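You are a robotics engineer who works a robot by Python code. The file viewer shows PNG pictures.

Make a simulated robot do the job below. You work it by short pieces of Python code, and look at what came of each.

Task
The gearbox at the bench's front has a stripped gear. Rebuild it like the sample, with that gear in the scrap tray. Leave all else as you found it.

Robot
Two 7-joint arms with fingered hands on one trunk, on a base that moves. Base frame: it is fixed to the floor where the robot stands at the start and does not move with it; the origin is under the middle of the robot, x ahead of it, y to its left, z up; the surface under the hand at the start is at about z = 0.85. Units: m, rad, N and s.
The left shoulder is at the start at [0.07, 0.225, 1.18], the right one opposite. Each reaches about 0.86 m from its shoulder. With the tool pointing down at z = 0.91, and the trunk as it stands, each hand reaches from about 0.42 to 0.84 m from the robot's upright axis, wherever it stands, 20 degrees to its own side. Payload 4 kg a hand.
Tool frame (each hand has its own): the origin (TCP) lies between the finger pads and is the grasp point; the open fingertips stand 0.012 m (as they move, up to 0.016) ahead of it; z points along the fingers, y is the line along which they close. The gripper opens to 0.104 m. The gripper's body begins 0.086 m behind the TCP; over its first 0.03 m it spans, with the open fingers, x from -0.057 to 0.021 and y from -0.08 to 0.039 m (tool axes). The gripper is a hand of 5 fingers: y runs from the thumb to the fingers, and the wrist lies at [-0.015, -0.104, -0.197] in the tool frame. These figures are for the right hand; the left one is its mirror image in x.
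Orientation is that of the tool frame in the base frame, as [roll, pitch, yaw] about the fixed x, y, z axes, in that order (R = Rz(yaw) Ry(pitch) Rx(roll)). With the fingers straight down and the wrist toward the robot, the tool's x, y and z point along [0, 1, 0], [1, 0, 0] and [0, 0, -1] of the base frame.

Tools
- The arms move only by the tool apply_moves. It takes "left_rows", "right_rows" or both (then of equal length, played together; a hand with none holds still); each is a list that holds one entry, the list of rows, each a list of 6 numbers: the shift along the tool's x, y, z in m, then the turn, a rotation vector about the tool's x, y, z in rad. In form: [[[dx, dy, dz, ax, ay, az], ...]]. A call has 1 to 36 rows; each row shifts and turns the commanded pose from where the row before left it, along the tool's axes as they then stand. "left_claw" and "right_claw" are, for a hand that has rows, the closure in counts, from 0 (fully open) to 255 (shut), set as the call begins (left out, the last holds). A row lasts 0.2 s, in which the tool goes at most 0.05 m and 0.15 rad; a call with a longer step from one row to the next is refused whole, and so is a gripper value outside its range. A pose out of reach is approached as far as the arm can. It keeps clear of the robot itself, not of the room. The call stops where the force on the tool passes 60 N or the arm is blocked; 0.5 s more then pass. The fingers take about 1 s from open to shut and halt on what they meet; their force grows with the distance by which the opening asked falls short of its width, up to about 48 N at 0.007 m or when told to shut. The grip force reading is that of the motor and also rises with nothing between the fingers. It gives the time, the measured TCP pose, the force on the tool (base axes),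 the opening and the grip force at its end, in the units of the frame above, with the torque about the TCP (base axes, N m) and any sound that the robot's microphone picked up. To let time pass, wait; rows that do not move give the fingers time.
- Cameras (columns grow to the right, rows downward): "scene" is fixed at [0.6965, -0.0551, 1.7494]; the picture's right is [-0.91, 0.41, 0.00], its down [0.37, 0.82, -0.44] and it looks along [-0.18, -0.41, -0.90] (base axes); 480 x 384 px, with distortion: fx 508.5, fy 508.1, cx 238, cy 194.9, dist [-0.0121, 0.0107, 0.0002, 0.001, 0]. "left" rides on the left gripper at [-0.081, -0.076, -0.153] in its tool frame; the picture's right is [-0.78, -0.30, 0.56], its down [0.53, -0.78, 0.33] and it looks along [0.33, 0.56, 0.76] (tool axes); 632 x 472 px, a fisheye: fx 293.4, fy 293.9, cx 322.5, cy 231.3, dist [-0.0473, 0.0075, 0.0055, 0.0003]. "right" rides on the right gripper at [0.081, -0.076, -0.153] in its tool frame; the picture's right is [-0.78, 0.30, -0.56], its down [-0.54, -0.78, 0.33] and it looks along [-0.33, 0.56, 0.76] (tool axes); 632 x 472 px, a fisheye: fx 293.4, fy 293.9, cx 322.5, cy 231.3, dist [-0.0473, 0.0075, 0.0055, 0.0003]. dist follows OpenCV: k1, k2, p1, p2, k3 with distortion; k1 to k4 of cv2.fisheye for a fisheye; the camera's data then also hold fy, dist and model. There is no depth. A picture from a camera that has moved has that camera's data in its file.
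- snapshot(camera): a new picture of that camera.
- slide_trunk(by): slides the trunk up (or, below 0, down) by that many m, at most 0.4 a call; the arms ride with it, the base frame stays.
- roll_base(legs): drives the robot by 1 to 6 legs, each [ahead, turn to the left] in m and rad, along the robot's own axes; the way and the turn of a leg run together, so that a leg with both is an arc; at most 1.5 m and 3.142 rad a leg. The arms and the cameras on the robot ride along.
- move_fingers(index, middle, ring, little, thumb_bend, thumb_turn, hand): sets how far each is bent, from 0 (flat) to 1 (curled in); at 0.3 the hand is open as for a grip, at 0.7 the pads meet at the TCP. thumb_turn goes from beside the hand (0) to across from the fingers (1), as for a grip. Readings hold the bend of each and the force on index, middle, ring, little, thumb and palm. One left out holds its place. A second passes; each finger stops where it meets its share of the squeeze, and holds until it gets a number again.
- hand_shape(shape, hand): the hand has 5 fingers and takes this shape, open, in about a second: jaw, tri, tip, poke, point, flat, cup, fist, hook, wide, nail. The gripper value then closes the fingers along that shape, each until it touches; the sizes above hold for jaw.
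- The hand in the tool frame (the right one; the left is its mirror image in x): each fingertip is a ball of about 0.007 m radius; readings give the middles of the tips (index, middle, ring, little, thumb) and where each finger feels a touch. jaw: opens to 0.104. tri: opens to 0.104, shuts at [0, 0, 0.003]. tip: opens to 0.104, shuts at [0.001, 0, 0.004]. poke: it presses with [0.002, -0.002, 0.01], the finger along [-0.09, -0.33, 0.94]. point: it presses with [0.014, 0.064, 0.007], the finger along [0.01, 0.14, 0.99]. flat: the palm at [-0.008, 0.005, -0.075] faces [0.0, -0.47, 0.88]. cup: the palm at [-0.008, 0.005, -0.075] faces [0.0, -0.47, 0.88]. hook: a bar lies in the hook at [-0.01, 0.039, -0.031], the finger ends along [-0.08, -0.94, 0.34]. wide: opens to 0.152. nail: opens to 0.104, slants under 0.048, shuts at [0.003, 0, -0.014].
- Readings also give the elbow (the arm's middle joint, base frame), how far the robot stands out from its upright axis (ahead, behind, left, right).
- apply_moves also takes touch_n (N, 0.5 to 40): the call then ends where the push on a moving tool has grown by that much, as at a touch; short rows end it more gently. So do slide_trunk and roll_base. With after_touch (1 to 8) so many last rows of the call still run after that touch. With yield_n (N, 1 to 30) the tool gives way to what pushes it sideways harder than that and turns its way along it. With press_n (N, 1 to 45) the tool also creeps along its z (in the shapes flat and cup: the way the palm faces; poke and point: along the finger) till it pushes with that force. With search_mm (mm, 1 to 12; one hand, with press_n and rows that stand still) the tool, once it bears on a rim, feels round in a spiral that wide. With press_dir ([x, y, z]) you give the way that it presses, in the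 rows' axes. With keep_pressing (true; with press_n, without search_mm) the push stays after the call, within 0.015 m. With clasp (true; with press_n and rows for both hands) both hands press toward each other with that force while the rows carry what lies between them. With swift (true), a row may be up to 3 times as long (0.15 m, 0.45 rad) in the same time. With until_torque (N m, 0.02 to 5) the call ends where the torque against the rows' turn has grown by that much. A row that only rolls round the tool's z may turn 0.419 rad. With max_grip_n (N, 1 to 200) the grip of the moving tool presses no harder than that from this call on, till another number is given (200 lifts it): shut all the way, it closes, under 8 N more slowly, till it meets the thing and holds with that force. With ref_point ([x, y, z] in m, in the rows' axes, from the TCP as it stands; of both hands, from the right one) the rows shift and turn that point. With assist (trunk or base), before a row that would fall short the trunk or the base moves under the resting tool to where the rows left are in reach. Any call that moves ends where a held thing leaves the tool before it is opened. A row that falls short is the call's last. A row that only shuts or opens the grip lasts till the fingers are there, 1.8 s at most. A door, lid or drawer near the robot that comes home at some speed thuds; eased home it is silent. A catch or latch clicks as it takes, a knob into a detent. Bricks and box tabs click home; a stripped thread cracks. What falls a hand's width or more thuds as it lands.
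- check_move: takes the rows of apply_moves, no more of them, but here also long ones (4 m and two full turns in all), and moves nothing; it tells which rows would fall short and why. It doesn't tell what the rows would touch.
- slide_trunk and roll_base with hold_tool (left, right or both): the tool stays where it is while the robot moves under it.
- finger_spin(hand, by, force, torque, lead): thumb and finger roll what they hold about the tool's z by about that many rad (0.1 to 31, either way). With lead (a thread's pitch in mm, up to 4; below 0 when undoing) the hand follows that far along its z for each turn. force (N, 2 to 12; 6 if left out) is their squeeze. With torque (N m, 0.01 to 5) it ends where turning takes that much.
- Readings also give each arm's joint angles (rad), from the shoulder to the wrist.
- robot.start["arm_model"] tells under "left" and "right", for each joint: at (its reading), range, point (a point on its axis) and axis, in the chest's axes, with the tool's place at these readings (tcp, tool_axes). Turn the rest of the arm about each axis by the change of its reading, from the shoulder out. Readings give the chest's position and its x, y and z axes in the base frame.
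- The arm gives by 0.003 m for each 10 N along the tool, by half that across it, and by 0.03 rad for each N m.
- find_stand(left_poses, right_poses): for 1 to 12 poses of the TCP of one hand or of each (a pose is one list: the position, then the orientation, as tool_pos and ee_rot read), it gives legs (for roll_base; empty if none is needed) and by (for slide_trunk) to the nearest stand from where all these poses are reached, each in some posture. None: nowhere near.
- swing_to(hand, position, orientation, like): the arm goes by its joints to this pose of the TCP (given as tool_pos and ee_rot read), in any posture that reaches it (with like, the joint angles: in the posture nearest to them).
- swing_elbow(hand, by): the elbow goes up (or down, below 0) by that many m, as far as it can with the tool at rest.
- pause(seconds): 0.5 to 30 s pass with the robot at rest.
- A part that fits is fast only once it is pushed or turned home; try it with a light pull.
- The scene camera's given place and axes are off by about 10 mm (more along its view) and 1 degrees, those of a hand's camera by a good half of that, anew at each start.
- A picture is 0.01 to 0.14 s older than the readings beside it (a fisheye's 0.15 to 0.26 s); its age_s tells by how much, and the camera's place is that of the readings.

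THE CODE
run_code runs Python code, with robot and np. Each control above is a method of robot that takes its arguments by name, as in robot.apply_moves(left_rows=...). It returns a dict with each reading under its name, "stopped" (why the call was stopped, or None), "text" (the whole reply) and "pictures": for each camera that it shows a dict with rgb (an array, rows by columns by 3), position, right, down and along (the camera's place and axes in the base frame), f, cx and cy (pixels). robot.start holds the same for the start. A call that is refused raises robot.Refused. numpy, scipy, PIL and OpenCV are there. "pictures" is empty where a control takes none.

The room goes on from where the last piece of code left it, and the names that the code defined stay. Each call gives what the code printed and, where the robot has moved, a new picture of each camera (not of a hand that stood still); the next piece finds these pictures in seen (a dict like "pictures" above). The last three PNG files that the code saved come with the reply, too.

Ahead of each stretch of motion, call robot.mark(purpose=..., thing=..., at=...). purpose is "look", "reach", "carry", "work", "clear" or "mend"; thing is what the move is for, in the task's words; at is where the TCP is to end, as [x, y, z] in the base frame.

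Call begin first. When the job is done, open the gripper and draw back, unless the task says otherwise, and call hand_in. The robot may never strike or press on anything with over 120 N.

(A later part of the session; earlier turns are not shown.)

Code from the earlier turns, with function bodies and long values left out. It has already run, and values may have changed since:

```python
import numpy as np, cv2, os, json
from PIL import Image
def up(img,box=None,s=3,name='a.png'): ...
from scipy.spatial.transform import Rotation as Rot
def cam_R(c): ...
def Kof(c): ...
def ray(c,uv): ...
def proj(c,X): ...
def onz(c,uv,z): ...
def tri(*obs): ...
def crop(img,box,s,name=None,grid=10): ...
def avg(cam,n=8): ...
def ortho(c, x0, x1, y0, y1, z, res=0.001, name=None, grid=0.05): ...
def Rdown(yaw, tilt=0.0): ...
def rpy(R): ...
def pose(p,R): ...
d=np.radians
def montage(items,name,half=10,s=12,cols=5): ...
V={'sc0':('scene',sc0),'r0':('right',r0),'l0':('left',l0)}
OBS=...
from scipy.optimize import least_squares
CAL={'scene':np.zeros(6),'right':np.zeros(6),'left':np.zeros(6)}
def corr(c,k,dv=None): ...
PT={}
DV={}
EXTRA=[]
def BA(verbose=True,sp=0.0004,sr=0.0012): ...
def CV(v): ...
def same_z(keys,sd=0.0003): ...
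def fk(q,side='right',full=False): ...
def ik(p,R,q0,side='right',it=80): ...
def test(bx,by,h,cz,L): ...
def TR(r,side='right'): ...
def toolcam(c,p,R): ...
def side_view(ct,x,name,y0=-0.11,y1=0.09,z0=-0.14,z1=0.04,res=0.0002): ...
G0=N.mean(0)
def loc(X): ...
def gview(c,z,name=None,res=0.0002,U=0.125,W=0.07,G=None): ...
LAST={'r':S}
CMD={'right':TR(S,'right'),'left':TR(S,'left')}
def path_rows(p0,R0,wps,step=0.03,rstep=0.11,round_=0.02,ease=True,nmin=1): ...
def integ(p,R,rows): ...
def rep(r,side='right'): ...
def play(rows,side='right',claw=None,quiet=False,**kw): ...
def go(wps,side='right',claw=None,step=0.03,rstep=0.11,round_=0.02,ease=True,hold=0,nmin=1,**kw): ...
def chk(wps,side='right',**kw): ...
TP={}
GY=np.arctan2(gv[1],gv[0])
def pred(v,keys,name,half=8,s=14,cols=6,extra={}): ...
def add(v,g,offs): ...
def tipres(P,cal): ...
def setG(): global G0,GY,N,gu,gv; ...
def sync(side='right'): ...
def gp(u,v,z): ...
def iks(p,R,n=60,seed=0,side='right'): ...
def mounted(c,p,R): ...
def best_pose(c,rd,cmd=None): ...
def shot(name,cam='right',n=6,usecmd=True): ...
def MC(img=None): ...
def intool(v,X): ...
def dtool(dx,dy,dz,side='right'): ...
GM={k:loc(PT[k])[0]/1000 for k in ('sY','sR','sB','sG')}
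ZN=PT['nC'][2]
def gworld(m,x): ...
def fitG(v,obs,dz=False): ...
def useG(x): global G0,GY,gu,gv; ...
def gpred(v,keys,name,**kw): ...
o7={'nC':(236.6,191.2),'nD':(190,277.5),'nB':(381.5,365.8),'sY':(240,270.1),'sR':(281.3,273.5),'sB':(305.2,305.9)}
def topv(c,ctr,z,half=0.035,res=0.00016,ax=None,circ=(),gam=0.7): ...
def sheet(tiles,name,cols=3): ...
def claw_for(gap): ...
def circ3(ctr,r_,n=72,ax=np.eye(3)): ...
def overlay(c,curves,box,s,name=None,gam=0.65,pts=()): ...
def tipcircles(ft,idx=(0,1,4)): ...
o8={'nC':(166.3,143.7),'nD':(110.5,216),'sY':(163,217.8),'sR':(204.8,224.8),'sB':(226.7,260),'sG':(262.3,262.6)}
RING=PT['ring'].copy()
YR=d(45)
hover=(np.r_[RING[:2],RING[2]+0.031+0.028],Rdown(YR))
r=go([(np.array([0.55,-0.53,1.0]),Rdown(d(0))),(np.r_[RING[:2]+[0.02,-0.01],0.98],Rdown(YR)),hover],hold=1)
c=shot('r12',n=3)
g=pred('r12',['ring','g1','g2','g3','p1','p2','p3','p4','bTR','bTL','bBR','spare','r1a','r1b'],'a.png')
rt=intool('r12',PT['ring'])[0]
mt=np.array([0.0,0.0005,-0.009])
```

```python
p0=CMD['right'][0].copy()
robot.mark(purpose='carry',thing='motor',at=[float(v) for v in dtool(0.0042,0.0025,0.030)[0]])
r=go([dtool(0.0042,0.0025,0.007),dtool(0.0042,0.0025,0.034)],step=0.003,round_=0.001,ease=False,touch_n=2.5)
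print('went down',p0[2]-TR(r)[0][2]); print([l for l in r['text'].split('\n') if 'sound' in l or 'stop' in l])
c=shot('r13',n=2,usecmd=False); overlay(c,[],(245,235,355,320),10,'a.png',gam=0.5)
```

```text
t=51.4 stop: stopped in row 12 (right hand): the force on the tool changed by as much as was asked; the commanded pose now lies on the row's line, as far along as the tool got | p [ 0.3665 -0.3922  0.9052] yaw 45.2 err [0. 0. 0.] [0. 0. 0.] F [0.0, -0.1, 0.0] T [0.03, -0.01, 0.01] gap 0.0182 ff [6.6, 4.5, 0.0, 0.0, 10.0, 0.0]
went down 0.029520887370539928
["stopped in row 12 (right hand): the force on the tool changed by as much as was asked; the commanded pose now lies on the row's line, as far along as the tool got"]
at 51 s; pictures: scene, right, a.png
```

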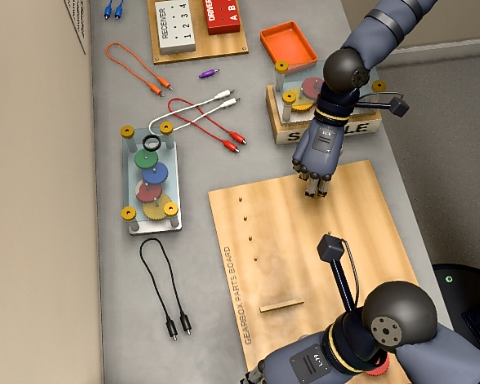

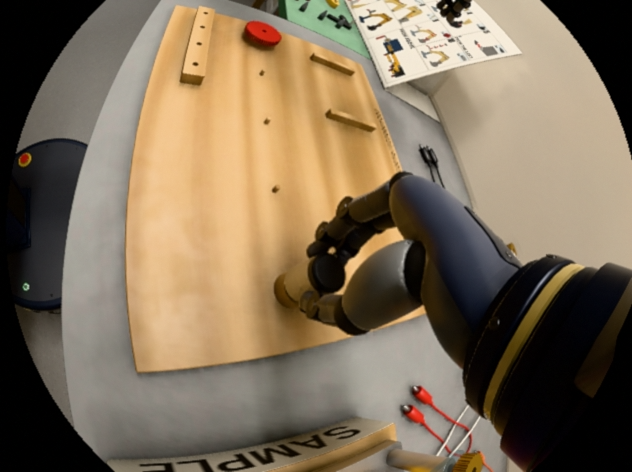

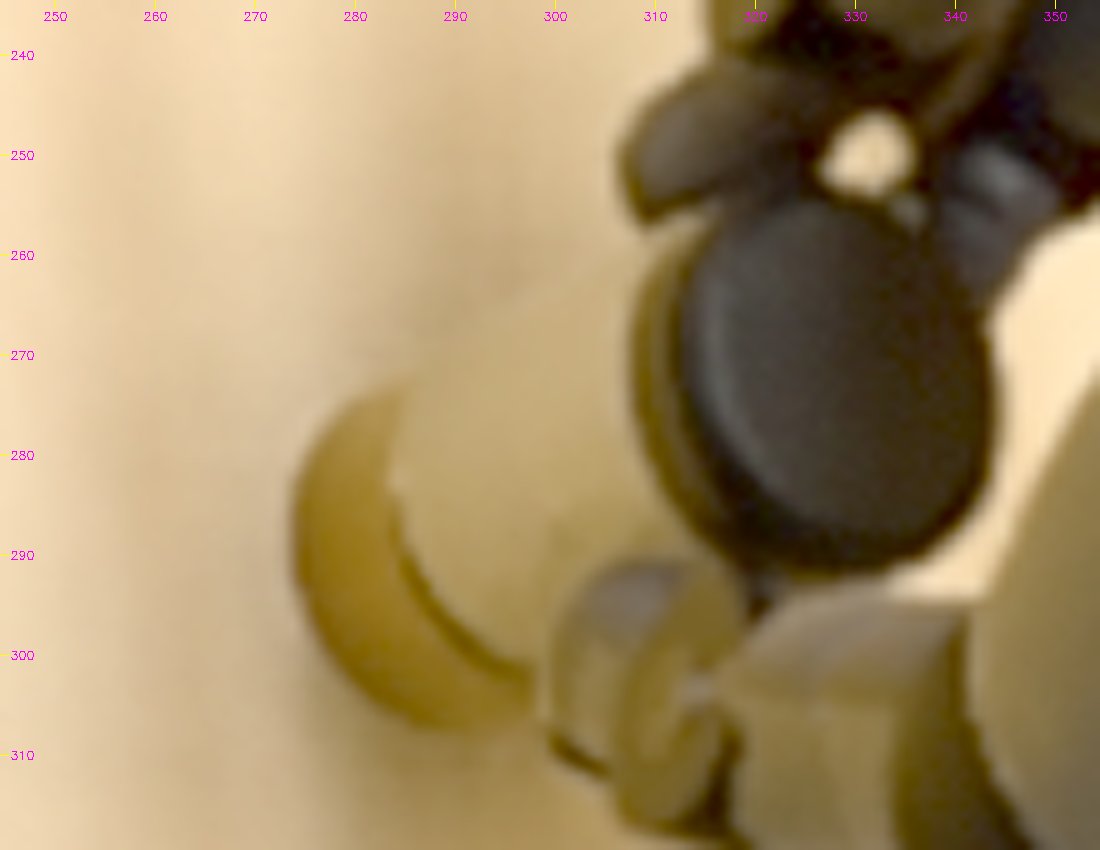

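```python
def play(rows,side='right',claw=None,quiet=False,**kw):
    a={side+'_rows':[rows]}
    if claw is not None: a[side+'_claw']=int(claw)
    p0,R0=CMD[side]
    r=robot.apply_moves(**a,**kw); LAST['r']=r
    pe,Re=integ(p0,R0,rows); pm,Rm_=TR(r,side)
    if r['stopped'] and 'row\'s line' in r['stopped'] and 'after_touch' not in kw and 'press_n' not in kw:
        best=None;p,R=p0,R0
        for w in rows:
            for s in np.linspace(0,1,21):
                q,Q=integ(p,R,[list(np.array(w)*s)]); e=np.linalg.norm(q-pm)+0.05*Rot.from_matrix(Q.T@Rm_).magnitude()
                if best is None or e<best[0]: best=(e,q,Q)
            p,R=integ(p,R,[w])
        CMD[side]=best[1:]
    elif 'search_mm' in kw or 'yield_n' in kw: CMD[side]=(pm,Re if 'search_mm' in kw else Rm_)
    elif 'press_n' in kw: CMD[side]=(pe+Re[:,2]*((pm-pe)@Re[:,2]),Re)
    elif r['stopped']: CMD[side]=(pm,Rm_)
    else: CMD[side]=(pe,Re)
    if not quiet:
        if r['stopped']: r=dict(r); r['stopped']=r['stopped'][:75]
        rep(r,side)
        for l in r['text'].split('\n'):
            if ':' not in l or any(k in l for k in ('sound','hear','click','search','press')): print('   >>',l)
    return r
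pl=p0+Rdown(YR)@np.array([0.0042,0.0025,0]); pl[2]=0.9052
CMD['right']=(pl,Rdown(YR)); MOTOR_PARK=(pl.copy(),Rdown(YR))
# re-express the gearbox pose under the new calibration
x7=fitG('r7',o7); xs=fitG('sc4',{'nC':(127.9,212.2),'nD':(170.5,207.9),'sY':(154.5,198.5),'sR':(146.2,183.7),'sB':(153.7,169),'sG':(145.4,156.8)}); useG(x7*0.7+xs*0.3)
robot.mark(purpose='clear',thing='motor',at=[float(v) for v in dtool(0,0,-0.04)[0]])
r=play([[0.]*6]*1,claw=claw_for(0.044))
r=go([dtool(0,0,-0.04)],step=0.015)
YD=d(-10)
tg=gp(-0.088,-0.038,0.955)
robot.mark(purpose='reach',thing='thumb nut',at=[float(v) for v in gp(-0.088,-0.038,0.932)])
r=robot.hand_shape(shape='tip',hand='right'); LAST['r']=r; print(r['right_fingertips'])
r=go([(np.array([0.50,-0.42,0.985]),Rdown(d(15))),(gp(-0.088,-0.05,0.98),Rdown(YD)),(tg,Rdown(YD))],claw=claw_for(0.044),hold=1); print(r['right_joint angles'],r['right_fingertips'])
c=shot('r14',n=3); crop(c['rgb'],(200,150,480,420),4,'b.png',20)
```

```text
r7 [ 0.6554 -0.5404] -18.310771514623934 [] res [ 0.2  0.5  0.7 -0.1 -0.4 -0.3 -0.1  0.  -0.6 -0.  -0.3  0. ]
sc4 [ 0.6557 -0.5413] -18.239199907424076 [] res [ 0.1 -0.1 -0.2 -0.1  0.1 -0.3 -0.2  0.   0.   0.   0.2  0.5]
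t=53.0 stop: None | p [ 0.3666 -0.3922  0.9052] yaw 45.2 err [-1.  -0.7  0. ] [0.06 0.02 0.16] F [-0.8, 0.2, 0.3] T [0.0, -0.02, 0.02] gap 0.0435 ff [0.1, 0.0, 0.0, 0.1, 0.0, 0.0]
t=54.2 stop: None | p [ 0.3665 -0.3921  0.9452] yaw 44.9 err [-1.1 -0.6  0. ] [-0.06 -0.02 -0.07] F [0.0, -0.1, -0.1] T [0.02, -0.03, 0.01] gap 0.0435 ff [0.0, 0.0, 0.0, 0.1, 0.1, 0.0]
[[-0.0001, 0.0581, 0.0038], [-0.0094, -0.0023, -0.042], [-0.0245, -0.0065, -0.0559], [-0.0365, -0.0083, -0.0621], [0.0002, -0.059, 0.0022]]
t=58.4 stop: None | p [ 0.6462 -0.4458  0.9529] yaw -10.1 err [-0.8 -0.6 -2.1] [ 0.18  0.35 -0.07] F [-0.1, 0.4, -0.3] T [-0.02, 0.0, -0.04] gap 0.0448 ff [0.0, 0.0, 0.1, 0.0, 0.0, 0.0]
[1.114, 1.037, -0.974, 1.379, 1.03, -1.134, 0.475] [[-0.0002, 0.0292, 0.0039], [-0.0088, -0.0032, -0.047], [-0.0245, -0.0065, -0.0559], [-0.0365, -0.0083, -0.0621], [0.0001, -0.0307, 0.0028]]
at 58 s; pictures: scene, right, b.png
```

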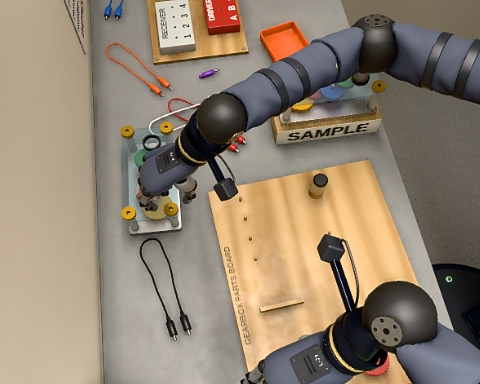

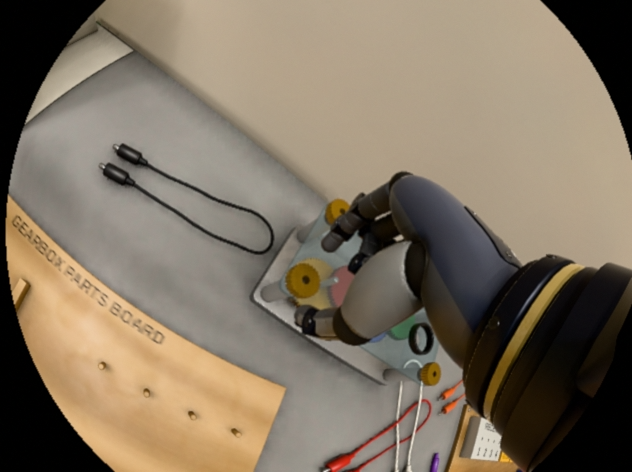

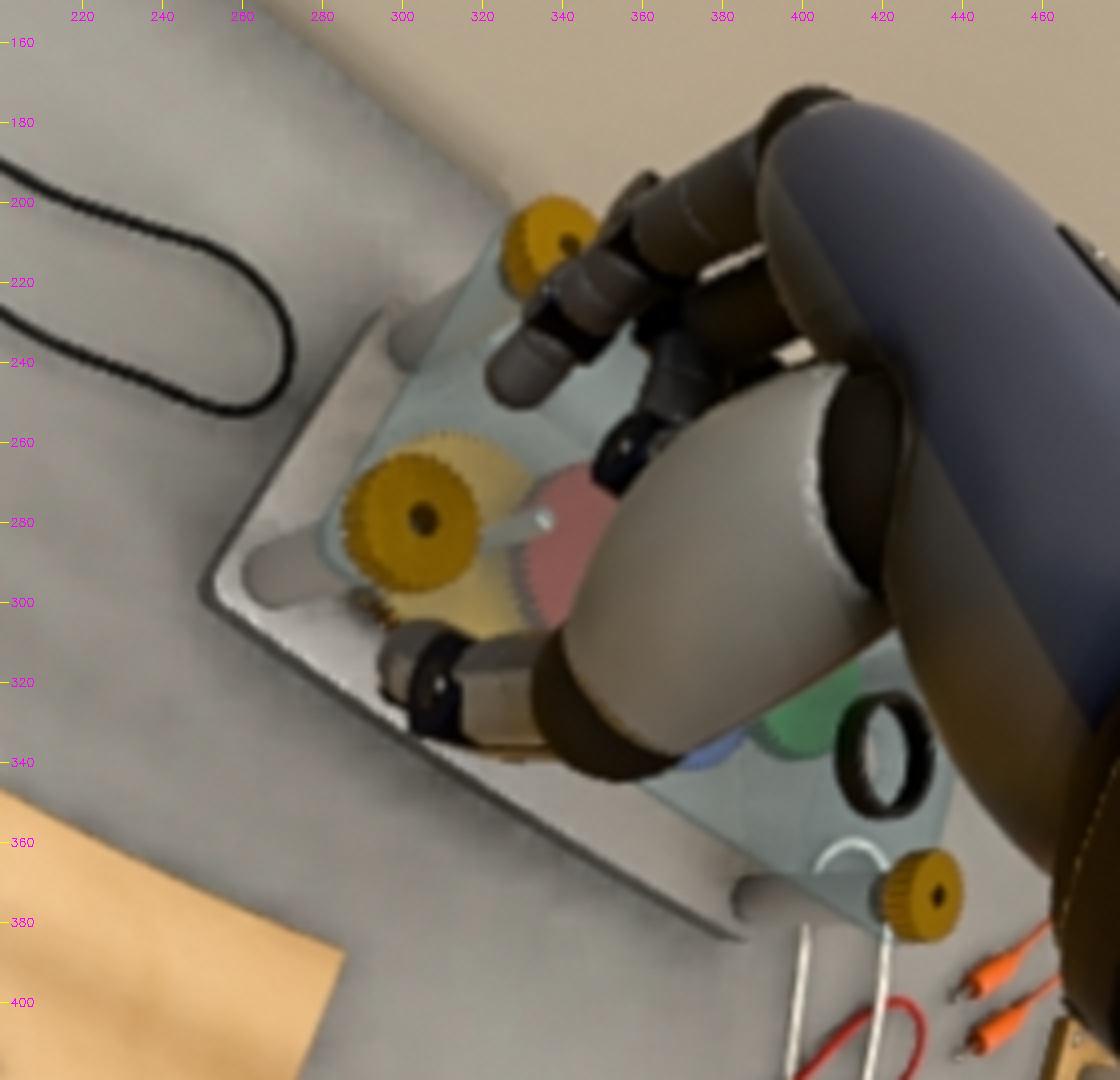

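```python
OBS['r7']={k+'2':v for k,v in o7.items()}
OBS['r8']={k+'2':v for k,v in o8.items()}
OBS['sc4']={k+'2':v for k,v in {'nC':(127.9,212.2),'nD':(170.5,207.9),'sY':(154.5,198.5),'sR':(146.2,183.7),'sB':(153.7,169),'sG':(145.4,156.8)}.items()}
OBS['r14']={'nD2':(305.2,279.2),'nC2':(341.7,210.5),'nB2':(433.8,373.6),'sY2':(335.5,279.2)}
g=pred('r14',['nD2','nC2','nB2','sY2','p1','p2','p3','p4','bTR','plug1','plug2'],'a.png')
g8=pred('r8',['nC2','nD2','sY2','sR2','sB2','sG2','p3','p4','bTR','scr1'],'b.png')
g7=pred('r7',['nC2','nD2','nB2','p2','p3','p4','bTR','plug1','plug2'],'c.png')
```

```text
at 58 s; pictures: a.png, b.png, c.png
```

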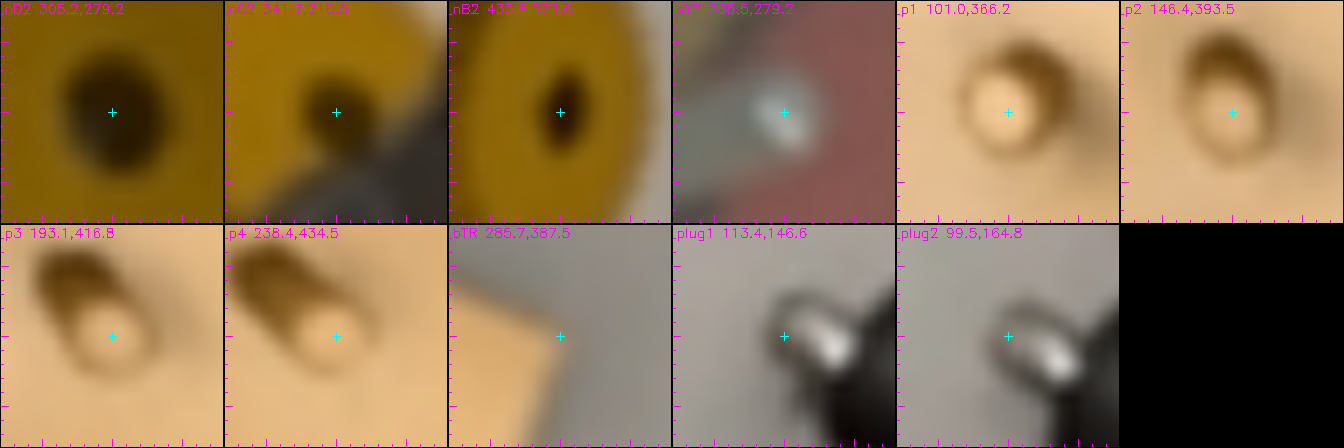

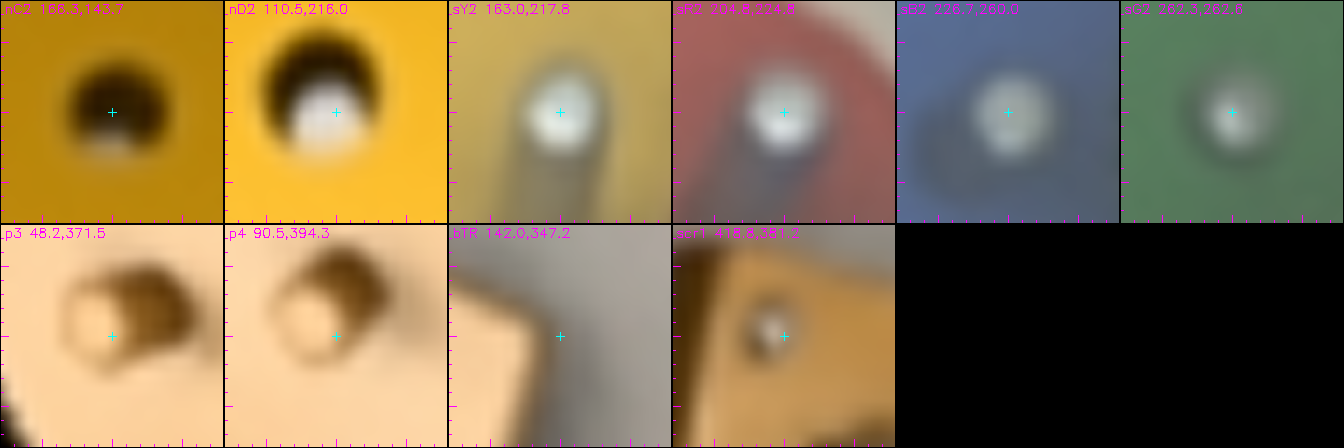

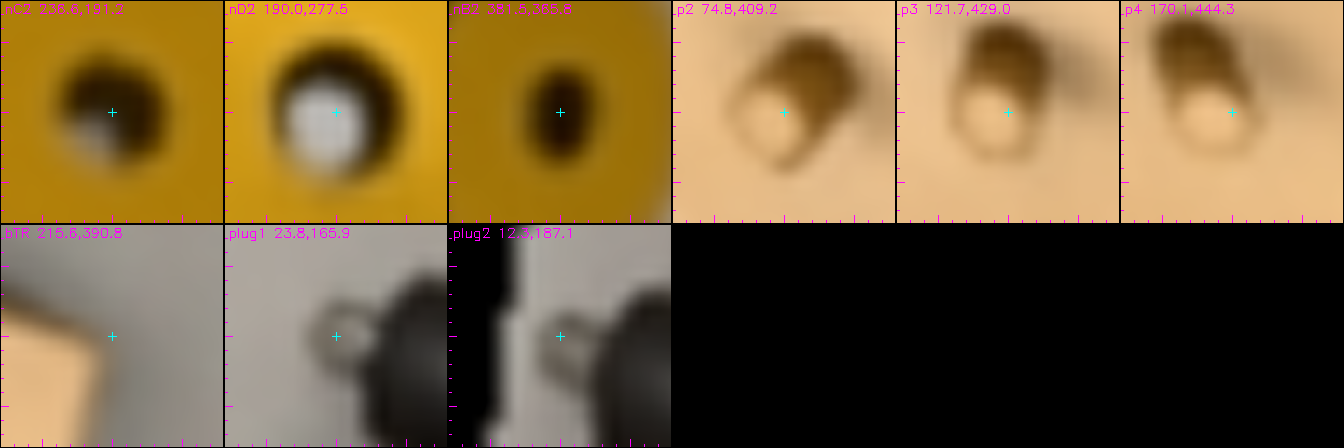

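```python
add('r14',g,{'nD2':(0,.2),'nC2':(.25,.3),'nB2':(.15,-.1),'sY2':(0,0),'p1':(-.35,-.3),'p2':(-.2,.5),'p3':(0,.1),'p4':(-.5,-.1),'bTR':(.5,-.2)})
add('r8',g8,{'nC2':(.35,.1),'nD2':(-1,-1),'sY2':(.15,-.1),'sR2':(.15,-.2),'sB2':(.3,.1),'sG2':(.4,-.1),'p3':(-1.1,-.7),'p4':(-1.8,-1.1),'bTR':(-1.4,-1),'scr1':(-1,-.4)})
add('r7',g7,{'nC2':(0,0),'nD2':(0,.1),'nB2':(0,.2),'p2':(-1.1,.8),'p3':(-1.2,.6),'p4':(-1.2,.5),'bTR':(-.6,.8)})
EXTRA[1]=same_z(['nA','nB','nC','nD','nB2','nC2','nD2']); EXTRA[2]=same_z(['sY','sR','sB','sG','sY2','sR2','sB2','sG2'])
BA(True,sp=0.0007,sr=0.002); print({k:np.round(v*1000,1) for k,v in DV.items()})
print(intool('r14',PT['nD2']))
```

```text
cost 59.472446968363734 n 199
scene [ 0.0039  0.0029 -0.0158 -0.0012  0.0025  0.0052] sd [0.0031 0.0029 0.0025 0.003  0.003  0.0024]
right [-0.0012  0.0063 -0.0127  0.0036  0.0125  0.0076] sd [0.0007 0.0007 0.0014 0.0023 0.0024 0.0025]
left [-0.0032 -0.0052  0.0006  0.003   0.0026 -0.0045] sd [0.0017 0.0018 0.0018 0.0036 0.0043 0.0035]
nC [ 0.7573 -0.4804  0.9325] [1.1 1.  1.3]
nD [ 0.6854 -0.4544  0.9325] [0.9 0.9 1.3]
sY [ 0.7025 -0.4959  0.9117] [0.9 0.9 1.4]
sR [ 0.7056 -0.5316  0.9118] [0.9 1.  1.4]
sB [ 0.6805 -0.5548  0.9118] [0.8 1.  1.4]
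sG [ 0.6849 -0.586   0.9118] [0.9 1.1 1.4]
bTR [ 0.563  -0.4853  0.8562] [0.8 0.8 1.4]
bBR [ 0.2311 -0.4161  0.8563] [1.1 1.  1.5]
ring [ 0.3674 -0.3941  0.8749] [1.  0.9 1.6]
r1a [ 0.5718 -0.2273  0.8659] [1.3 1.1 1.6]
r1b [ 0.4941 -0.2096  0.8674] [1.3 1.2 1.6]
plug1 [ 0.7271 -0.2424  0.8552] [1.4 1.2 1.7]
plug2 [ 0.7018 -0.2406  0.8558] [1.4 1.2 1.7]
p1 [ 0.537  -0.3168  0.8693] [1.  0.9 1.4]
p2 [ 0.5284 -0.3579  0.8695] [1.  0.9 1.4]
p3 [ 0.5197 -0.3991  0.8694] [0.9 0.8 1.4]
p4 [ 0.511  -0.4404  0.8693] [0.9 0.8 1.4]
scr1 [ 0.5344 -0.8455  0.8594] [1.1 2.9 2.5]
snut [ 0.3403 -0.6194  0.9824] [0.9 1.5 1.9]
ssY [ 0.3212 -0.5657  0.9609] [0.9 1.4 2.1]
ssR [ 0.2858 -0.5714  0.9615] [1.  1.6 2.4]
ssB [ 0.2614 -0.5479  0.9615] [1.1 1.7 2.7]
ssG [ 0.2298 -0.555   0.961 ] [1.5 2.2 3.4]
nA [ 0.6975 -0.6466  0.9325] [0.9 1.2 1.3]
g3 [ 0.3865 -0.306   0.8623] [1.1 1.  1.5]
scr2 [ 0.3399 -0.7902  0.859 ] [1.1 1.9 2.2]
nB [ 0.6253 -0.6207  0.9324] [0.8 1.1 1.3]
bTL [ 0.6511 -0.066   0.8564] [1.9 1.6 1.5]
spare [ 0.4361 -0.0708  0.8729] [1.6 1.6 1.6]
g1 [ 0.4199 -0.1491  0.8622] [1.4 1.4 1.5]
g2 [ 0.4029 -0.2273  0.8621] [1.3 1.2 1.5]
nC2 [ 0.7197 -0.4688  0.9325] [1.  1.  1.3]
nD2 [ 0.647  -0.445   0.9324] [0.9 0.9 1.3]
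nB2 [ 0.5918 -0.6124  0.9324] [0.8 1.2 1.3]
sY2 [ 0.6655 -0.4857  0.9118] [0.9 0.9 1.4]
sR2 [ 0.6697 -0.5215  0.9119] [0.9 0.9 1.4]
sB2 [ 0.6452 -0.5451  0.9118] [0.8 0.9 1.4]
sG2 [ 0.6505 -0.5767  0.9118] [0.8 1.  1.4]
{'r0': {'plug1': [-0.0, -0.9], 'plug2': [-0.0, -0.9]}, 'l0': {'plug2': [0.6, 0.5]}}
{'r0': array([-0.8,  0.2, -0.4,  0.2, -1. , -0.6]), 'l0': array([ 0.1,  0. ,  0.1, -0.4, -0.2,  0.1]), 'r1': array([ 0.5,  0.7, -0.8, -0.3,  0.3, -0.8]), 'r2': array([-0.9,  0.9, -0.6,  1.9,  1.9,  4.1]), 'r3': array([-2.4, -4. , -1.9,  2.7,  0.8, -4.8]), 'r4': array([ 0.6,  0.2,  0.7,  0. , -0.8, -1.4]), 'r5': array([-0.,  0.,  0., -0.,  0., -0.]), 'r7': array([ 0.3, -0.2, -0.3, -0.4, -0.9,  0.6]), 'r8': array([-0.3, -0.7,  0.7, -0.8,  0.2, -0.7]), 'r9': array([-0.,  0.,  0., -0., -0.,  0.]), 'r10': array([ 0.,  0.,  0.,  0.,  0., -0.]), 'r11': array([ 0., -0., -0., -0.,  0.,  0.]), 'r12': array([ 0.5, -1. ,  1.6, -0.9, -0.9, -1. ]), 'r13': array([ 0.,  0., -0.,  0., -0.,  0.]), 'r14': array([-0.1, -0.2, -0.6,  0.8,  0.5, -0.8])}
[[0.0006 0.0008 0.0207]]
at 58 s; pictures: none, as the robot has not moved
```

```python
def refitG():
    global ZN
    ZN=PT['nD2'][2]
    ks=['nB','nC','nD','sY','sR','sB','sG']
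    for k in ('nA','nB','nC','nD'): GM[k][2]=ZN
    s=least_squares(lambda x:(gworld([GM[k] for k in ks],x)-np.array([PT[k+'2'] for k in ks]))[:,:2].ravel(),[G0[0],G0[1],GY]); useG(s.x); print(s.x,np.round(s.fun*1000,1))
    for k in ('sY','sR','sB','sG'): GM[k]=loc(PT[k+'2'])[0]/1000
refitG(); print(GM)
r=go([dtool(0.0006,0.0005,0.0215)],step=0.008,ease=False,hold=1)
c=shot('r15',n=2)
robot.mark(purpose='work',thing='thumb nut',at=[float(v) for v in CMD['right'][0]])
r=robot.finger_spin(hand='right',by=-6.3,lead=-1.0); LAST['r']=r; rep(r); print(r['text'])
c=shot('r16',n=2,usecmd=False)
Image.fromarray(np.hstack([overlay(V[k][1],[],(260,220,370,330),6) for k in ('r15','r16')])).save('a.png')
```

```text
[ 0.6558 -0.5407 -0.3189] [ 0.3  0.  -0.3 -0.2  0.2 -0.2  0.  -0.2 -0.1  0.2 -0.  -0.  -0.1  0.4]
{'sY': array([-0.0553, -0.008 ,  0.9118]), 'sR': array([-0.0226,  0.0072,  0.9119]), 'sB': array([ 0.0076, -0.0087,  0.9118]), 'sG': array([0.0359, 0.0063, 0.9118]), 'nA': array([0.088 , 0.038 , 0.9324]), 'nB': array([ 0.088 , -0.038 ,  0.9324]), 'nC': array([-0.088 ,  0.038 ,  0.9324]), 'nD': array([-0.088 , -0.038 ,  0.9324]), 'M': array([ 0.0593, -0.0073,  0.958 ])}
t=59.3 stop: None | p [ 0.6473 -0.4451  0.9344] yaw -10.0 err [-0.3 -0.4  0.9] [ 0.16  0.24 -0.01] F [0.0, -1.8, 0.9] T [-0.04, -0.05, -0.03] gap 0.0448 ff [0.0, 0.1, 0.0, 0.0, 0.0, 0.0]
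t=109.4 stop: None | p [ 0.647  -0.4433  0.9357] yaw -9.6 err [-0.6  1.4  2.2] [ 0.21 -0.48  0.44] F [0.4, 0.6, 0.0] T [-0.03, 0.01, -0.01] gap 0.0295 ff [0.0, 0.0, 0.0, 0.0, 0.0, 0.1]
clock: 109.4
left_tool_pos: [0.6028, -0.0988, 1.046]
left_ee_rot: [3.14, 0.0, 1.57]
left_wrist_force: [-0.1, 0.0, -0.7]
left_mean force: [0.19, 0.03, -0.03]
left_ft_torque: [0.01, 0.0, 0.01]
left_finger_gap: 0.1035
left_gripper_force: 0.1
left_shape: jaw
left_bend: [0.3, 0.3, 0.3, 0.3, 0.3, 0.97]
left_finger forces: [0.0, 0.0, 0.0, 0.1, 0.1, 0.1]
left_fingertips: [[-0.0064, 0.0589, 0.003], [0.0109, 0.0589, 0.0038], [0.0279, 0.0599, 0.0002], [0.0432, 0.0573, -0.0193], [-0.0003, -0.058, 0.0022]]
left_joint angles: [1.716, 0.014, -1.571, 1.314, -2.056, 1.442, -1.81]
left_elbow: [0.3966, 0.2072, 1.2283]
right_tool_pos: [0.647, -0.4433, 0.9357]
right_ee_rot: [3.134, -0.005, 1.404]
right_wrist_force: [0.4, 0.6, 0.0]
right_mean force: [-0.02, 0.14, -0.23]
right_ft_torque: [-0.03, 0.01, -0.01]
right_finger_gap: 0.0295
right_gripper_force: 0.1
right_shape: tip
right_bend: [0.58, 0.94, 0.96, 0.96, 0.59, 1.0]
right_finger forces: [0.0, 0.0, 0.0, 0.0, 0.0, 0.1]
right_fingertips: [[0.0001, 0.0221, 0.0038], [-0.008, -0.0057, -0.0475], [-0.0245, -0.0065, -0.0559], [-0.037, -0.0077, -0.0616], [-0.0002, -0.0222, 0.0036]]
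right_joint angles: [0.929, 0.967, -0.719, 1.379, 0.922, -1.173, 0.407]
right_elbow: [0.2383, -0.4881, 1.0732]
trunk travel left (down, up): [-0.677, 0.263]
robot x, y, heading: [-0.0, 0.0011, -0.003]
stands out: [0.695, 0.27, 0.308, 0.564]
chest position: [0.0008, -0.0, 1.1818]
chest axes: [[1.0, 0.0, -0.0002], [0.0, 1.0, 0.0002], [0.0002, -0.0002, 1.0]]
fingers rolled: -6.301
strokes: 5
at 109 s; pictures: scene, right, a.png
```

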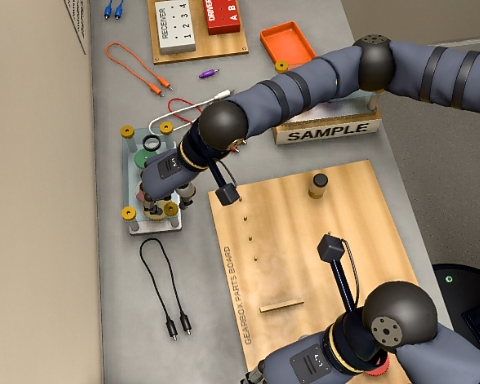

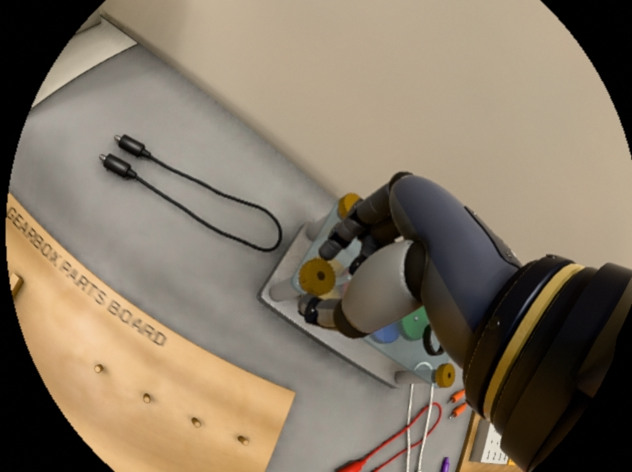

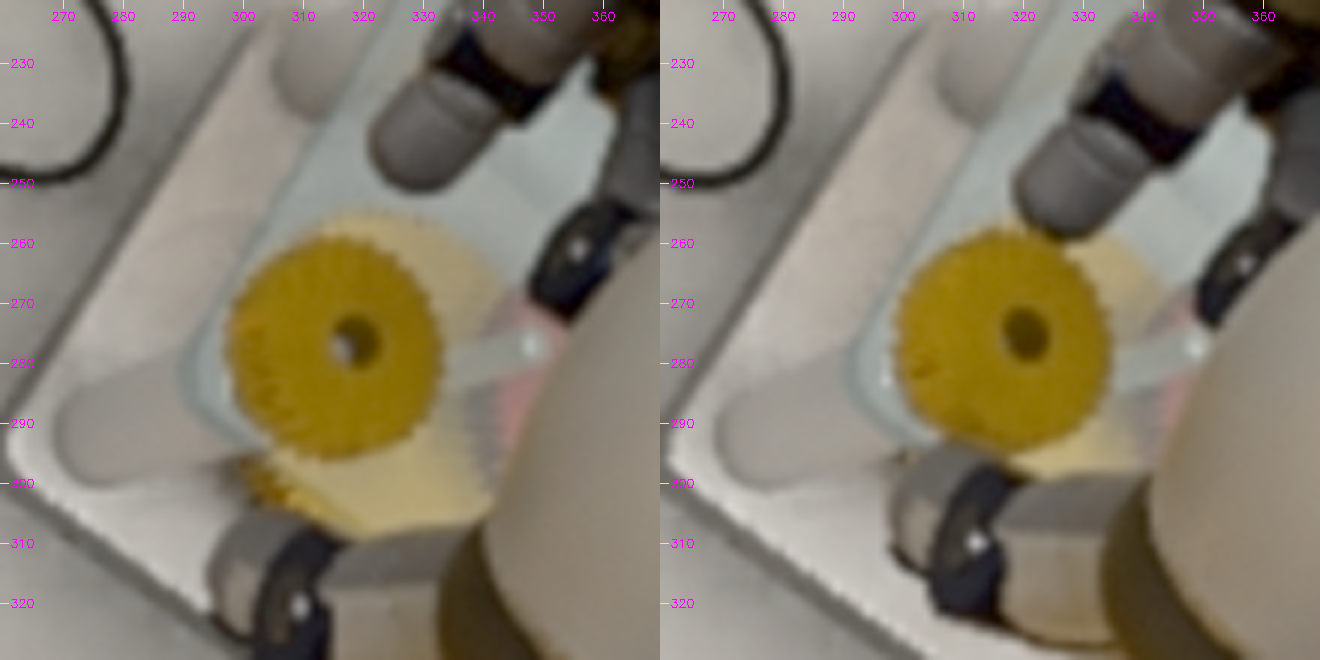

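```python
def track(v0,v1,uv0,guess,half=6,srch=5):
    a=V[v0][1]['rgb'].astype(np.float32); b=V[v1][1]['rgb'].astype(np.float32); S_=8
    def patch(im,c,h):
        n=2*h*S_+1; M=np.array([[1/S_,0,c[0]-h],[0,1/S_,c[1]-h]])
        return cv2.warpAffine(im,M,(n,n),flags=cv2.INTER_CUBIC|cv2.WARP_INVERSE_MAP)
    T=patch(a,uv0,half); B=patch(b,guess,half+srch)
    res=cv2.matchTemplate(B,T,cv2.TM_CCOEFF_NORMED); _,mx,_,l=cv2.minMaxLoc(res)
    return np.array(guess)+np.array(l)/S_-srch,mx
def wtrack(v0,v1,X,half=6,srch=6,X1=None):
    # template from v0, warped over a level plane through X into v1; returns where X is seen in v1
    c0,c1=CV(v0),CV(v1); X=np.array(X); X1=X if X1 is None else np.array(X1); S_=6
    u1=proj(c1,X1); n=2*half*S_+1
    gx,gy=np.meshgrid(np.arange(n)/S_-half+u1[0],np.arange(n)/S_-half+u1[1])
    W=onz(c1,np.c_[gx.ravel(),gy.ravel()],X1[2])-X1+X
    uv=proj(c0,W).reshape(n,n,2).astype(np.float32)
    T=cv2.remap(c0['rgb'].astype(np.float32),uv[...,0],uv[...,1],cv2.INTER_CUBIC)
    h=half+srch; m=2*h*S_+1
    B=cv2.warpAffine(c1['rgb'].astype(np.float32),np.array([[1/S_,0,u1[0]-h],[0,1/S_,u1[1]-h]]),(m,m),flags=cv2.INTER_CUBIC|cv2.WARP_INVERSE_MAP)
    res=cv2.matchTemplate(B,T,cv2.TM_CCOEFF_NORMED); _,mx,_,l=cv2.minMaxLoc(res)
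    return u1+np.array(l)/S_-srch,mx
def pnp(v,obs,sp=0.001,sr=0.003,quiet=False):
    X=np.array([o[0] for o in obs]); U=np.array([o[1] for o in obs])
    def f(x): return np.r_[(np.atleast_2d(proj(corr(V[v][1],V[v][0],x),X))-U).ravel()/0.3,x/np.r_[[sp]*3,[sr]*3]]
    s=least_squares(f,np.zeros(6),x_scale=0.001,loss='soft_l1',f_scale=2); DV[v]=s.x
    if not quiet: print(v,'dv',np.round(s.x*1000,1),'res',np.round(s.fun[:-6]*0.3,1))
for v in ('r15','r16'):
    ob=[]
    for k in ['p1','p2','p3','p4','bTR','nB2','sY2','plug1','plug2']:
        u,m=wtrack('r14',v,PT[k]); ob.append((PT[k],u))
    pnp(v,ob)
    u,m=wtrack('r14',v,PT['nD2'],half=14); c=CV(v); dr=ray(c,u)
    s=least_squares(lambda z:proj(c,np.r_[PT['nD2'][:2],z])-u,[0.93]); print(u,m,s.x-ZN,s.fun,intool(v,onz(c,u,s.x[0])))
```

```text
r15 dv [-0.1  0.9  3.3 -0.3  0.5  0.2] res [-0.2  0.2 -0.1  0.1 -0.   0.3 -0.2  0.  -0.1 -0.2 -0.1  0.   0.4 -0.7
  0.  -0.1  0.4  0.2]
[318.7556 276.3406] 0.9224196672439575 [0.0003] [0.0344 0.0879] [[-0.0007  0.      0.0041]]
r16 dv [ 0.2  0.3 -0.  -0.5  0.7 -0.8] res [-0.1 -0.  -0.1  0.1  0.1  0.  -0.1  0.1 -0.  -0.2 -0.1  0.   0.3 -0.2
  0.1  0.3 -0.  -0. ]
[320.0273 275.5687] 0.9448974132537842 [0.0009] [0.0206 0.0498] [[-0.0006  0.0002  0.0025]]
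at 109 s; pictures: none, as the robot has not moved
```

```python
import time
CMD['right']=(CMD['right'][0]+[0,0,0.001],CMD['right'][1])
r=go([dtool(-0.0005,0,0.0025)],step=0.008,ease=False)
t0=time.time()
r=robot.finger_spin(hand='right',by=-25,lead=-1.0); LAST['r']=r; rep(r); print([l for l in r['text'].split('\n') if not l.startswith(('left','chest','right_j'))]); print(time.time()-t0)
c=shot('r17',n=2,usecmd=False)
def locate(v,ref='r14',keys=('p1','p2','p3','p4','bTR','nB2','sY2','plug1','plug2'),thr=0.75,quiet=False,sp=0.002):
    ob=[]; DV.pop(v,None)
    for k in keys:
        u0=proj(CV(v),PT[k])
        if not(10<u0[0]<620 and 10<u0[1]<460): continue
        u,m=wtrack(ref,v,PT[k])
        if m>thr: ob.append((PT[k],u))
    pnp(v,ob,sp=sp,quiet=quiet)
locate('r17')
u,m=wtrack('r16','r17',PT['nD2']+[0,0,0.0009],half=12,X1=PT['nD2']+[0,0,0.004]); c=CV('r17')
s=least_squares(lambda z:proj(c,np.r_[PT['nD2'][:2],z])-u,[0.93]); print(u,m,s.x-ZN,s.fun,intool('r17',onz(c,u,s.x[0])))
overlay(V['r17'][1],[],(260,220,370,330),6,'a.png')
```

```text
t=110.1 stop: None | p [ 0.6465 -0.4439  0.9333] yaw -9.6 err [-1.   1.3  1.3] [ 0.21 -0.48  0.44] F [0.4, -0.4, 0.6] T [0.01, -0.01, 0.01] gap 0.0295 ff [0.1, 0.0, 0.0, 0.0, 0.0, 0.1]
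t=173.2 stop: None | p [ 0.6475 -0.4441  0.9376] yaw 40.5 err [-0.   1.1  5.6] [ 0.74 -0.69 50.46] F [0.5, -0.6, 0.6] T [0.01, 0.02, -0.03] gap 0.03 ff [0.1, 0.1, 0.0, 0.1, 0.0, 0.0]
['clock: 173.2', 'right_tool_pos: [0.6475, -0.4441, 0.9376]', 'right_ee_rot: [3.127, -0.009, 2.277]', 'right_wrist_force: [0.5, -0.6, 0.6]', 'right_mean force: [0.04, 0.57, 0.0]', 'right_ft_torque: [0.01, 0.02, -0.03]', 'right_finger_gap: 0.03', 'right_gripper_force: 0.1', 'right_shape: tip', 'right_bend: [0.57, 0.93, 0.96, 0.97, 0.58, 1.0]', 'right_finger forces: [0.1, 0.1, 0.0, 0.1, 0.0, 0.0]', 'right_fingertips: [[-0.0003, 0.0236, 0.0042], [-0.0085, -0.004, -0.0471], [-0.0245, -0.0065, -0.0559], [-0.0374, -0.0081, -0.0635], [0.0001, -0.0232, 0.0032]]', 'right_elbow: [0.2816, -0.4582, 1.0713]', 'trunk travel left (down, up): [-0.677, 0.263]', 'robot x, y, heading: [-0.0, 0.0011, -0.003]', 'stands out: [0.705, 0.27, 0.308, 0.583]', 'fingers rolled: -9.25', 'strokes: 6']
166.9938609600067
r17 dv [  2.4   9.   -0.2 -21.9   7.3  -8. ] res [-0.2  0.1  0.4 -1.4 -0.3 -0.4  0.4  4.5 -0.2  0.2 -0.1  0.3]
[319.5103 275.8611] 0.8929197788238525 [0.0038] [2.1308 6.0711] [[ 0.0008 -0.0014  0.0004]]
at 173 s; pictures: scene, right, a.png
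```

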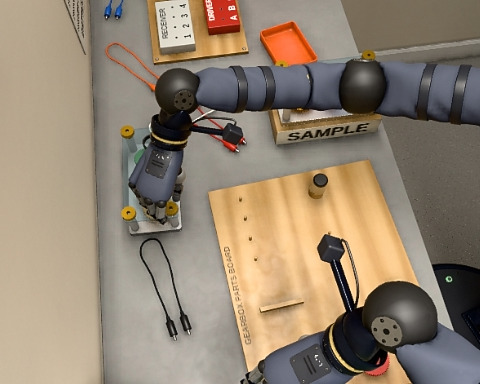

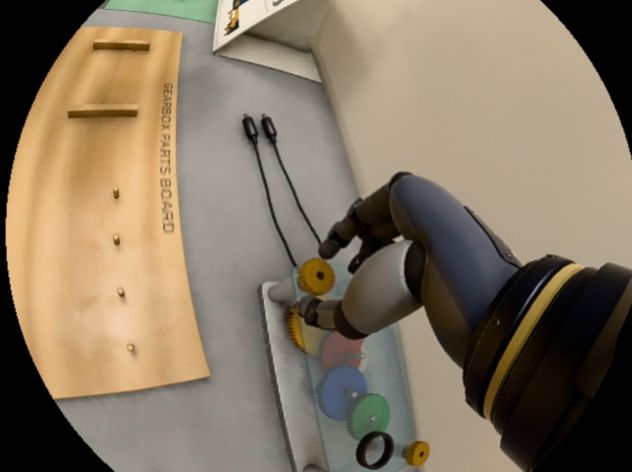

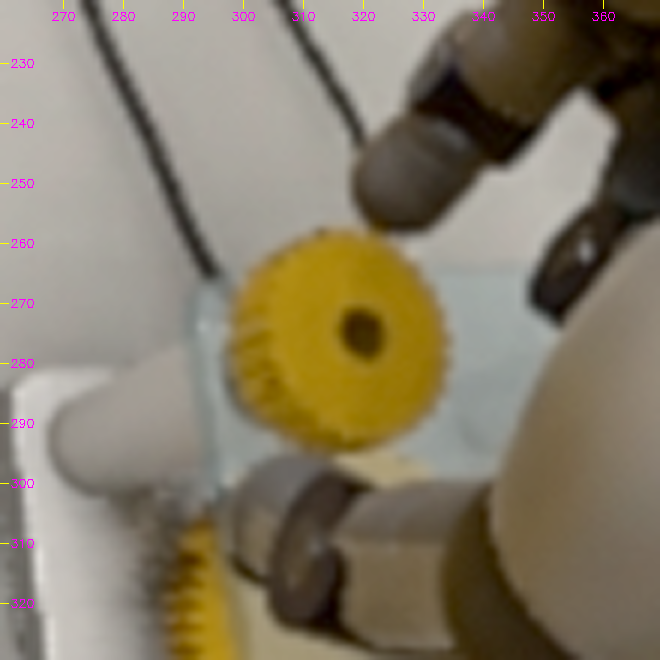

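```python
DV.pop('r17',None)
g=pred('r17',['p1','p2','p3','p4','bTR','nB2','sR2','sB2','sG2','plug1','plug2'],'a.png',extra={'hole':(319.7,275.3)})
print(TP['r17'][0][0])
```

```text
[ 0.6479 -0.4449  0.9374]
at 173 s; pictures: a.png
```

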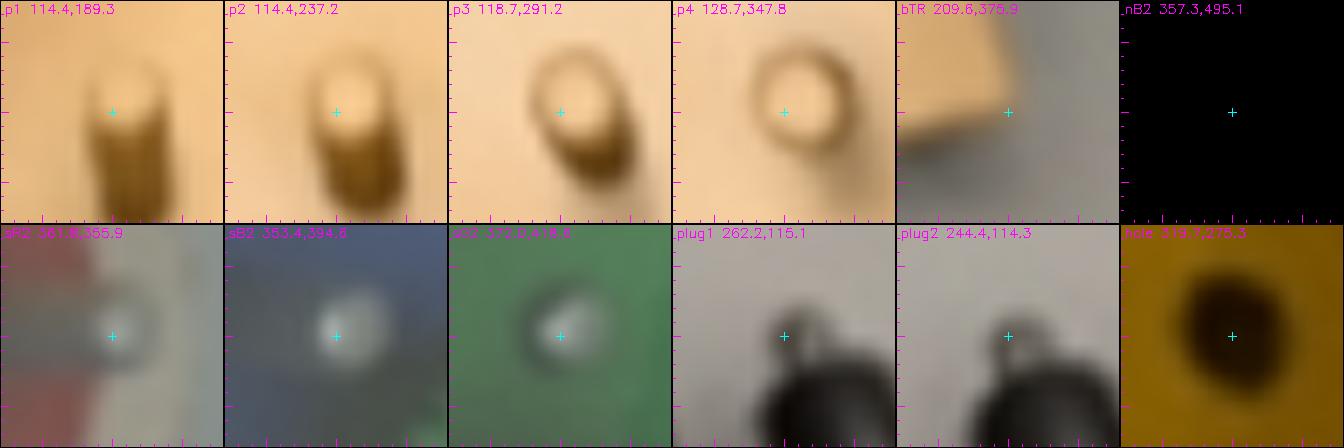

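```python
add('r17',g,{'p1':(1,-1),'p2':(.9,-1.1),'p3':(1.05,-.8),'p4':(1.05,-.8),'bTR':(.4,.1),'sR2':(.6,-.4),'sB2':(1.1,-.5),'sG2':(1,-.5)})
pnp('r17',[(PT[k],u) for k,u in OBS['r17'].items()],sp=0.002)
c=CV('r17'); u=np.array([319.8,275.1])
s=least_squares(lambda z:proj(c,np.r_[PT['nD2'][:2],z])-u,[0.93]); print(s.x-ZN,s.fun,intool('r17',onz(c,u,s.x[0])))
print(LAST['r']['right_joint angles'])
```

```text
r17 dv [-1.1 -0.1 -0.7 -0.5 -1.3  1.8] res [ 0.   0.1  0.   0.2 -0.2 -0.1 -0.3  0.1  0.5 -0.6  0.3 -0.1 -0.1  0.1
 -0.1  0.1]
[0.0027] [0.1193 0.2788] [[-0.      0.0001  0.0018]]
[1.018, 0.805, -0.49, 0.92, 1.367, -1.384, -0.871]
at 173 s; pictures: none, as the robot has not moved
```

```python
def vpose(v):
    c=CV(v); m=MC(); R=cam_R(c).T@cam_R(m); return c['position']-R@m['position'],R
def spin(by,lead,**kw):
    t0=time.time(); r=robot.finger_spin(hand='right',by=by,lead=lead,**kw); LAST['r']=r
    CMD['right']=TR(r); rep(r)
    print([l for l in r['text'].split('\n') if not l.startswith(('left','chest','right_','trunk','robot x','stands','clock'))],r['right_joint angles'],'wall %.0fs'%(time.time()-t0))
    return r
CMD['right']=TP['r17'][0]
p=CMD['right'][0]+CMD['right'][1]@np.array([0,0,0.002])
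r=go([(p,Rdown(d(-25)))],rstep=0.14)
r=spin(-25,-1.0)
c=shot('r18',n=2,usecmd=False); overlay(V['r18'][1],[],(260,220,370,330),6,'a.png')
```

```text
t=175.9 stop: None | p [ 0.6468 -0.4441  0.9363] yaw -25.0 err [-1.1  0.7  0.9] [ 0.19 -0.13 -0.03] F [-1.5, 0.1, -0.8] T [0.01, 0.0, -0.01] gap 0.03 ff [0.1, 0.0, 0.1, 0.0, 0.0, 0.1]
t=239.3 stop: None | p [ 0.6453 -0.4437  0.9375] yaw 45.1 err [0. 0. 0.] [0. 0. 0.] F [-0.1, -0.2, 0.9] T [0.0, -0.04, 0.02] gap 0.0307 ff [0.0, 0.2, 0.0, 0.0, 0.0, 0.0]
['fingers rolled: -9.599', 'strokes: 6'] [1.038, 0.752, -0.412, 0.852, 1.309, -1.468, -0.983] wall 116s
at 239 s; pictures: scene, right, a.png
```

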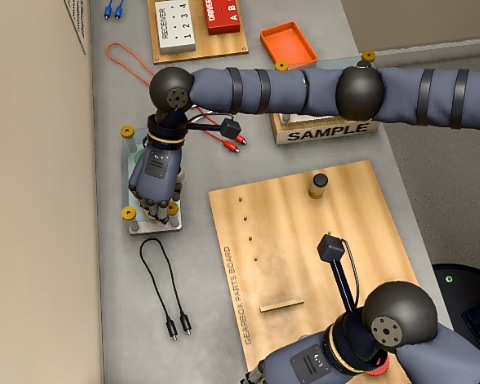

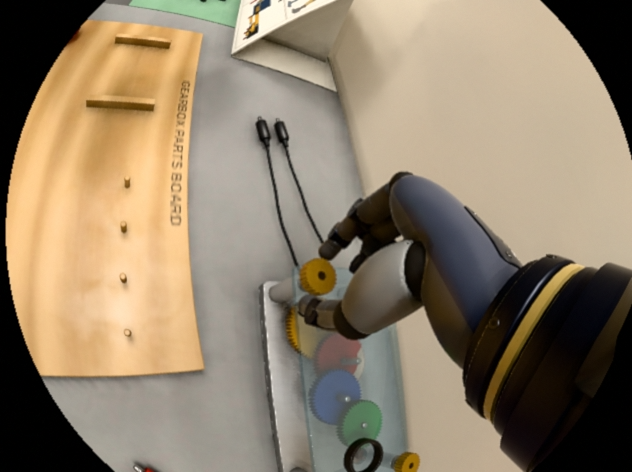

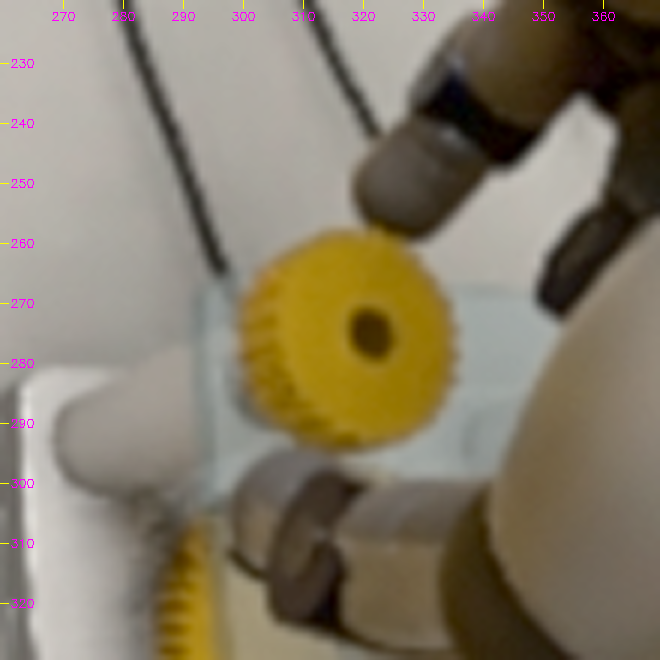

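```python
def yawof(R): return np.arctan2(R[1,1],R[0,1])
def roll_rows(dpsi,mx=0.3):
    n=max(1,int(np.ceil(abs(dpsi)/mx*1.2))); s=np.arange(n+1)/n
    if n>2: s=s-0.35*np.sin(2*np.pi*s)/(2*np.pi)
    return [[0,0,0,0,0,float(-dpsi*x)] for x in np.diff(s)]
Z6=[0.]*6
def nut_in_tool(v,z):
    # centre of the dark bore near the pinch, put on the tool-frame height z
    img=V[v][1]['rgb'].astype(np.float32); m=MC(); u0=proj(m,[0,0,z]); x0,y0=int(u0[0])-9,int(u0[1])-9
    g=img[y0:y0+19,x0:x0+19,0]; hi=np.percentile(g,70); lo=g.min(); w=np.clip((hi*0.85-g)/(hi*0.85-lo),0,1)
    yy,xx=np.mgrid[:19,:19]; w*=(np.hypot(xx-9,yy-9)<9)
    u=np.array([x0+(w*xx).sum()/w.sum(),y0+(w*yy).sum()/w.sum()]); return u,onz(m,u,z)
print(nut_in_tool('r18',0.001))
ND=PT['nD2'].copy()
CMD['right']=TP['r18'][0]
pn=np.r_[ND[:2],CMD['right'][0][2]-0.0015]
chk([(pn,Rdown(d(-55))),(pn,Rdown(d(45)))])
r=go([(pn,Rdown(d(30)))],rstep=0.14,quiet=True,claw=claw_for(0.035))
r=play(roll_rows(d(-85),0.4))
r=play([Z6]*3+roll_rows(d(95)),claw=255,max_grip_n=10)
r=play([[0,0,-0.0015,0,0,0],[0,0,-0.0015,0,0,0],Z6,Z6,Z6]); print(r['right_mean force'],r['right_fingertips'])
c=shot('r19',n=2,usecmd=False); overlay(V['r19'][1],[],(260,220,370,330),6,'a.png')
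```

```text
(array([321.5389, 275.25  ]), array([-0.0009,  0.0002,  0.001 ]))
Traceback (most recent call last):
  File "code48", line 18, in <module>
    chk([(pn,Rdown(d(-55))),(pn,Rdown(d(45)))])
    ~~~^^^^^^^^^^^^^^^^^^^^^^^^^^^^^^^^^^^^^^^^
  File "code12", line 42, in chk
    print(len(rows),robot.check_move(**{side+'_rows':[rows]})['text'])
                    ~~~~~~~~~~~~~~~~^^^^^^^^^^^^^^^^^^^^^^^^^
Refused: the rows must be a list of 1 to 36 entries
at 239 s; pictures: none, as the robot has not moved
```

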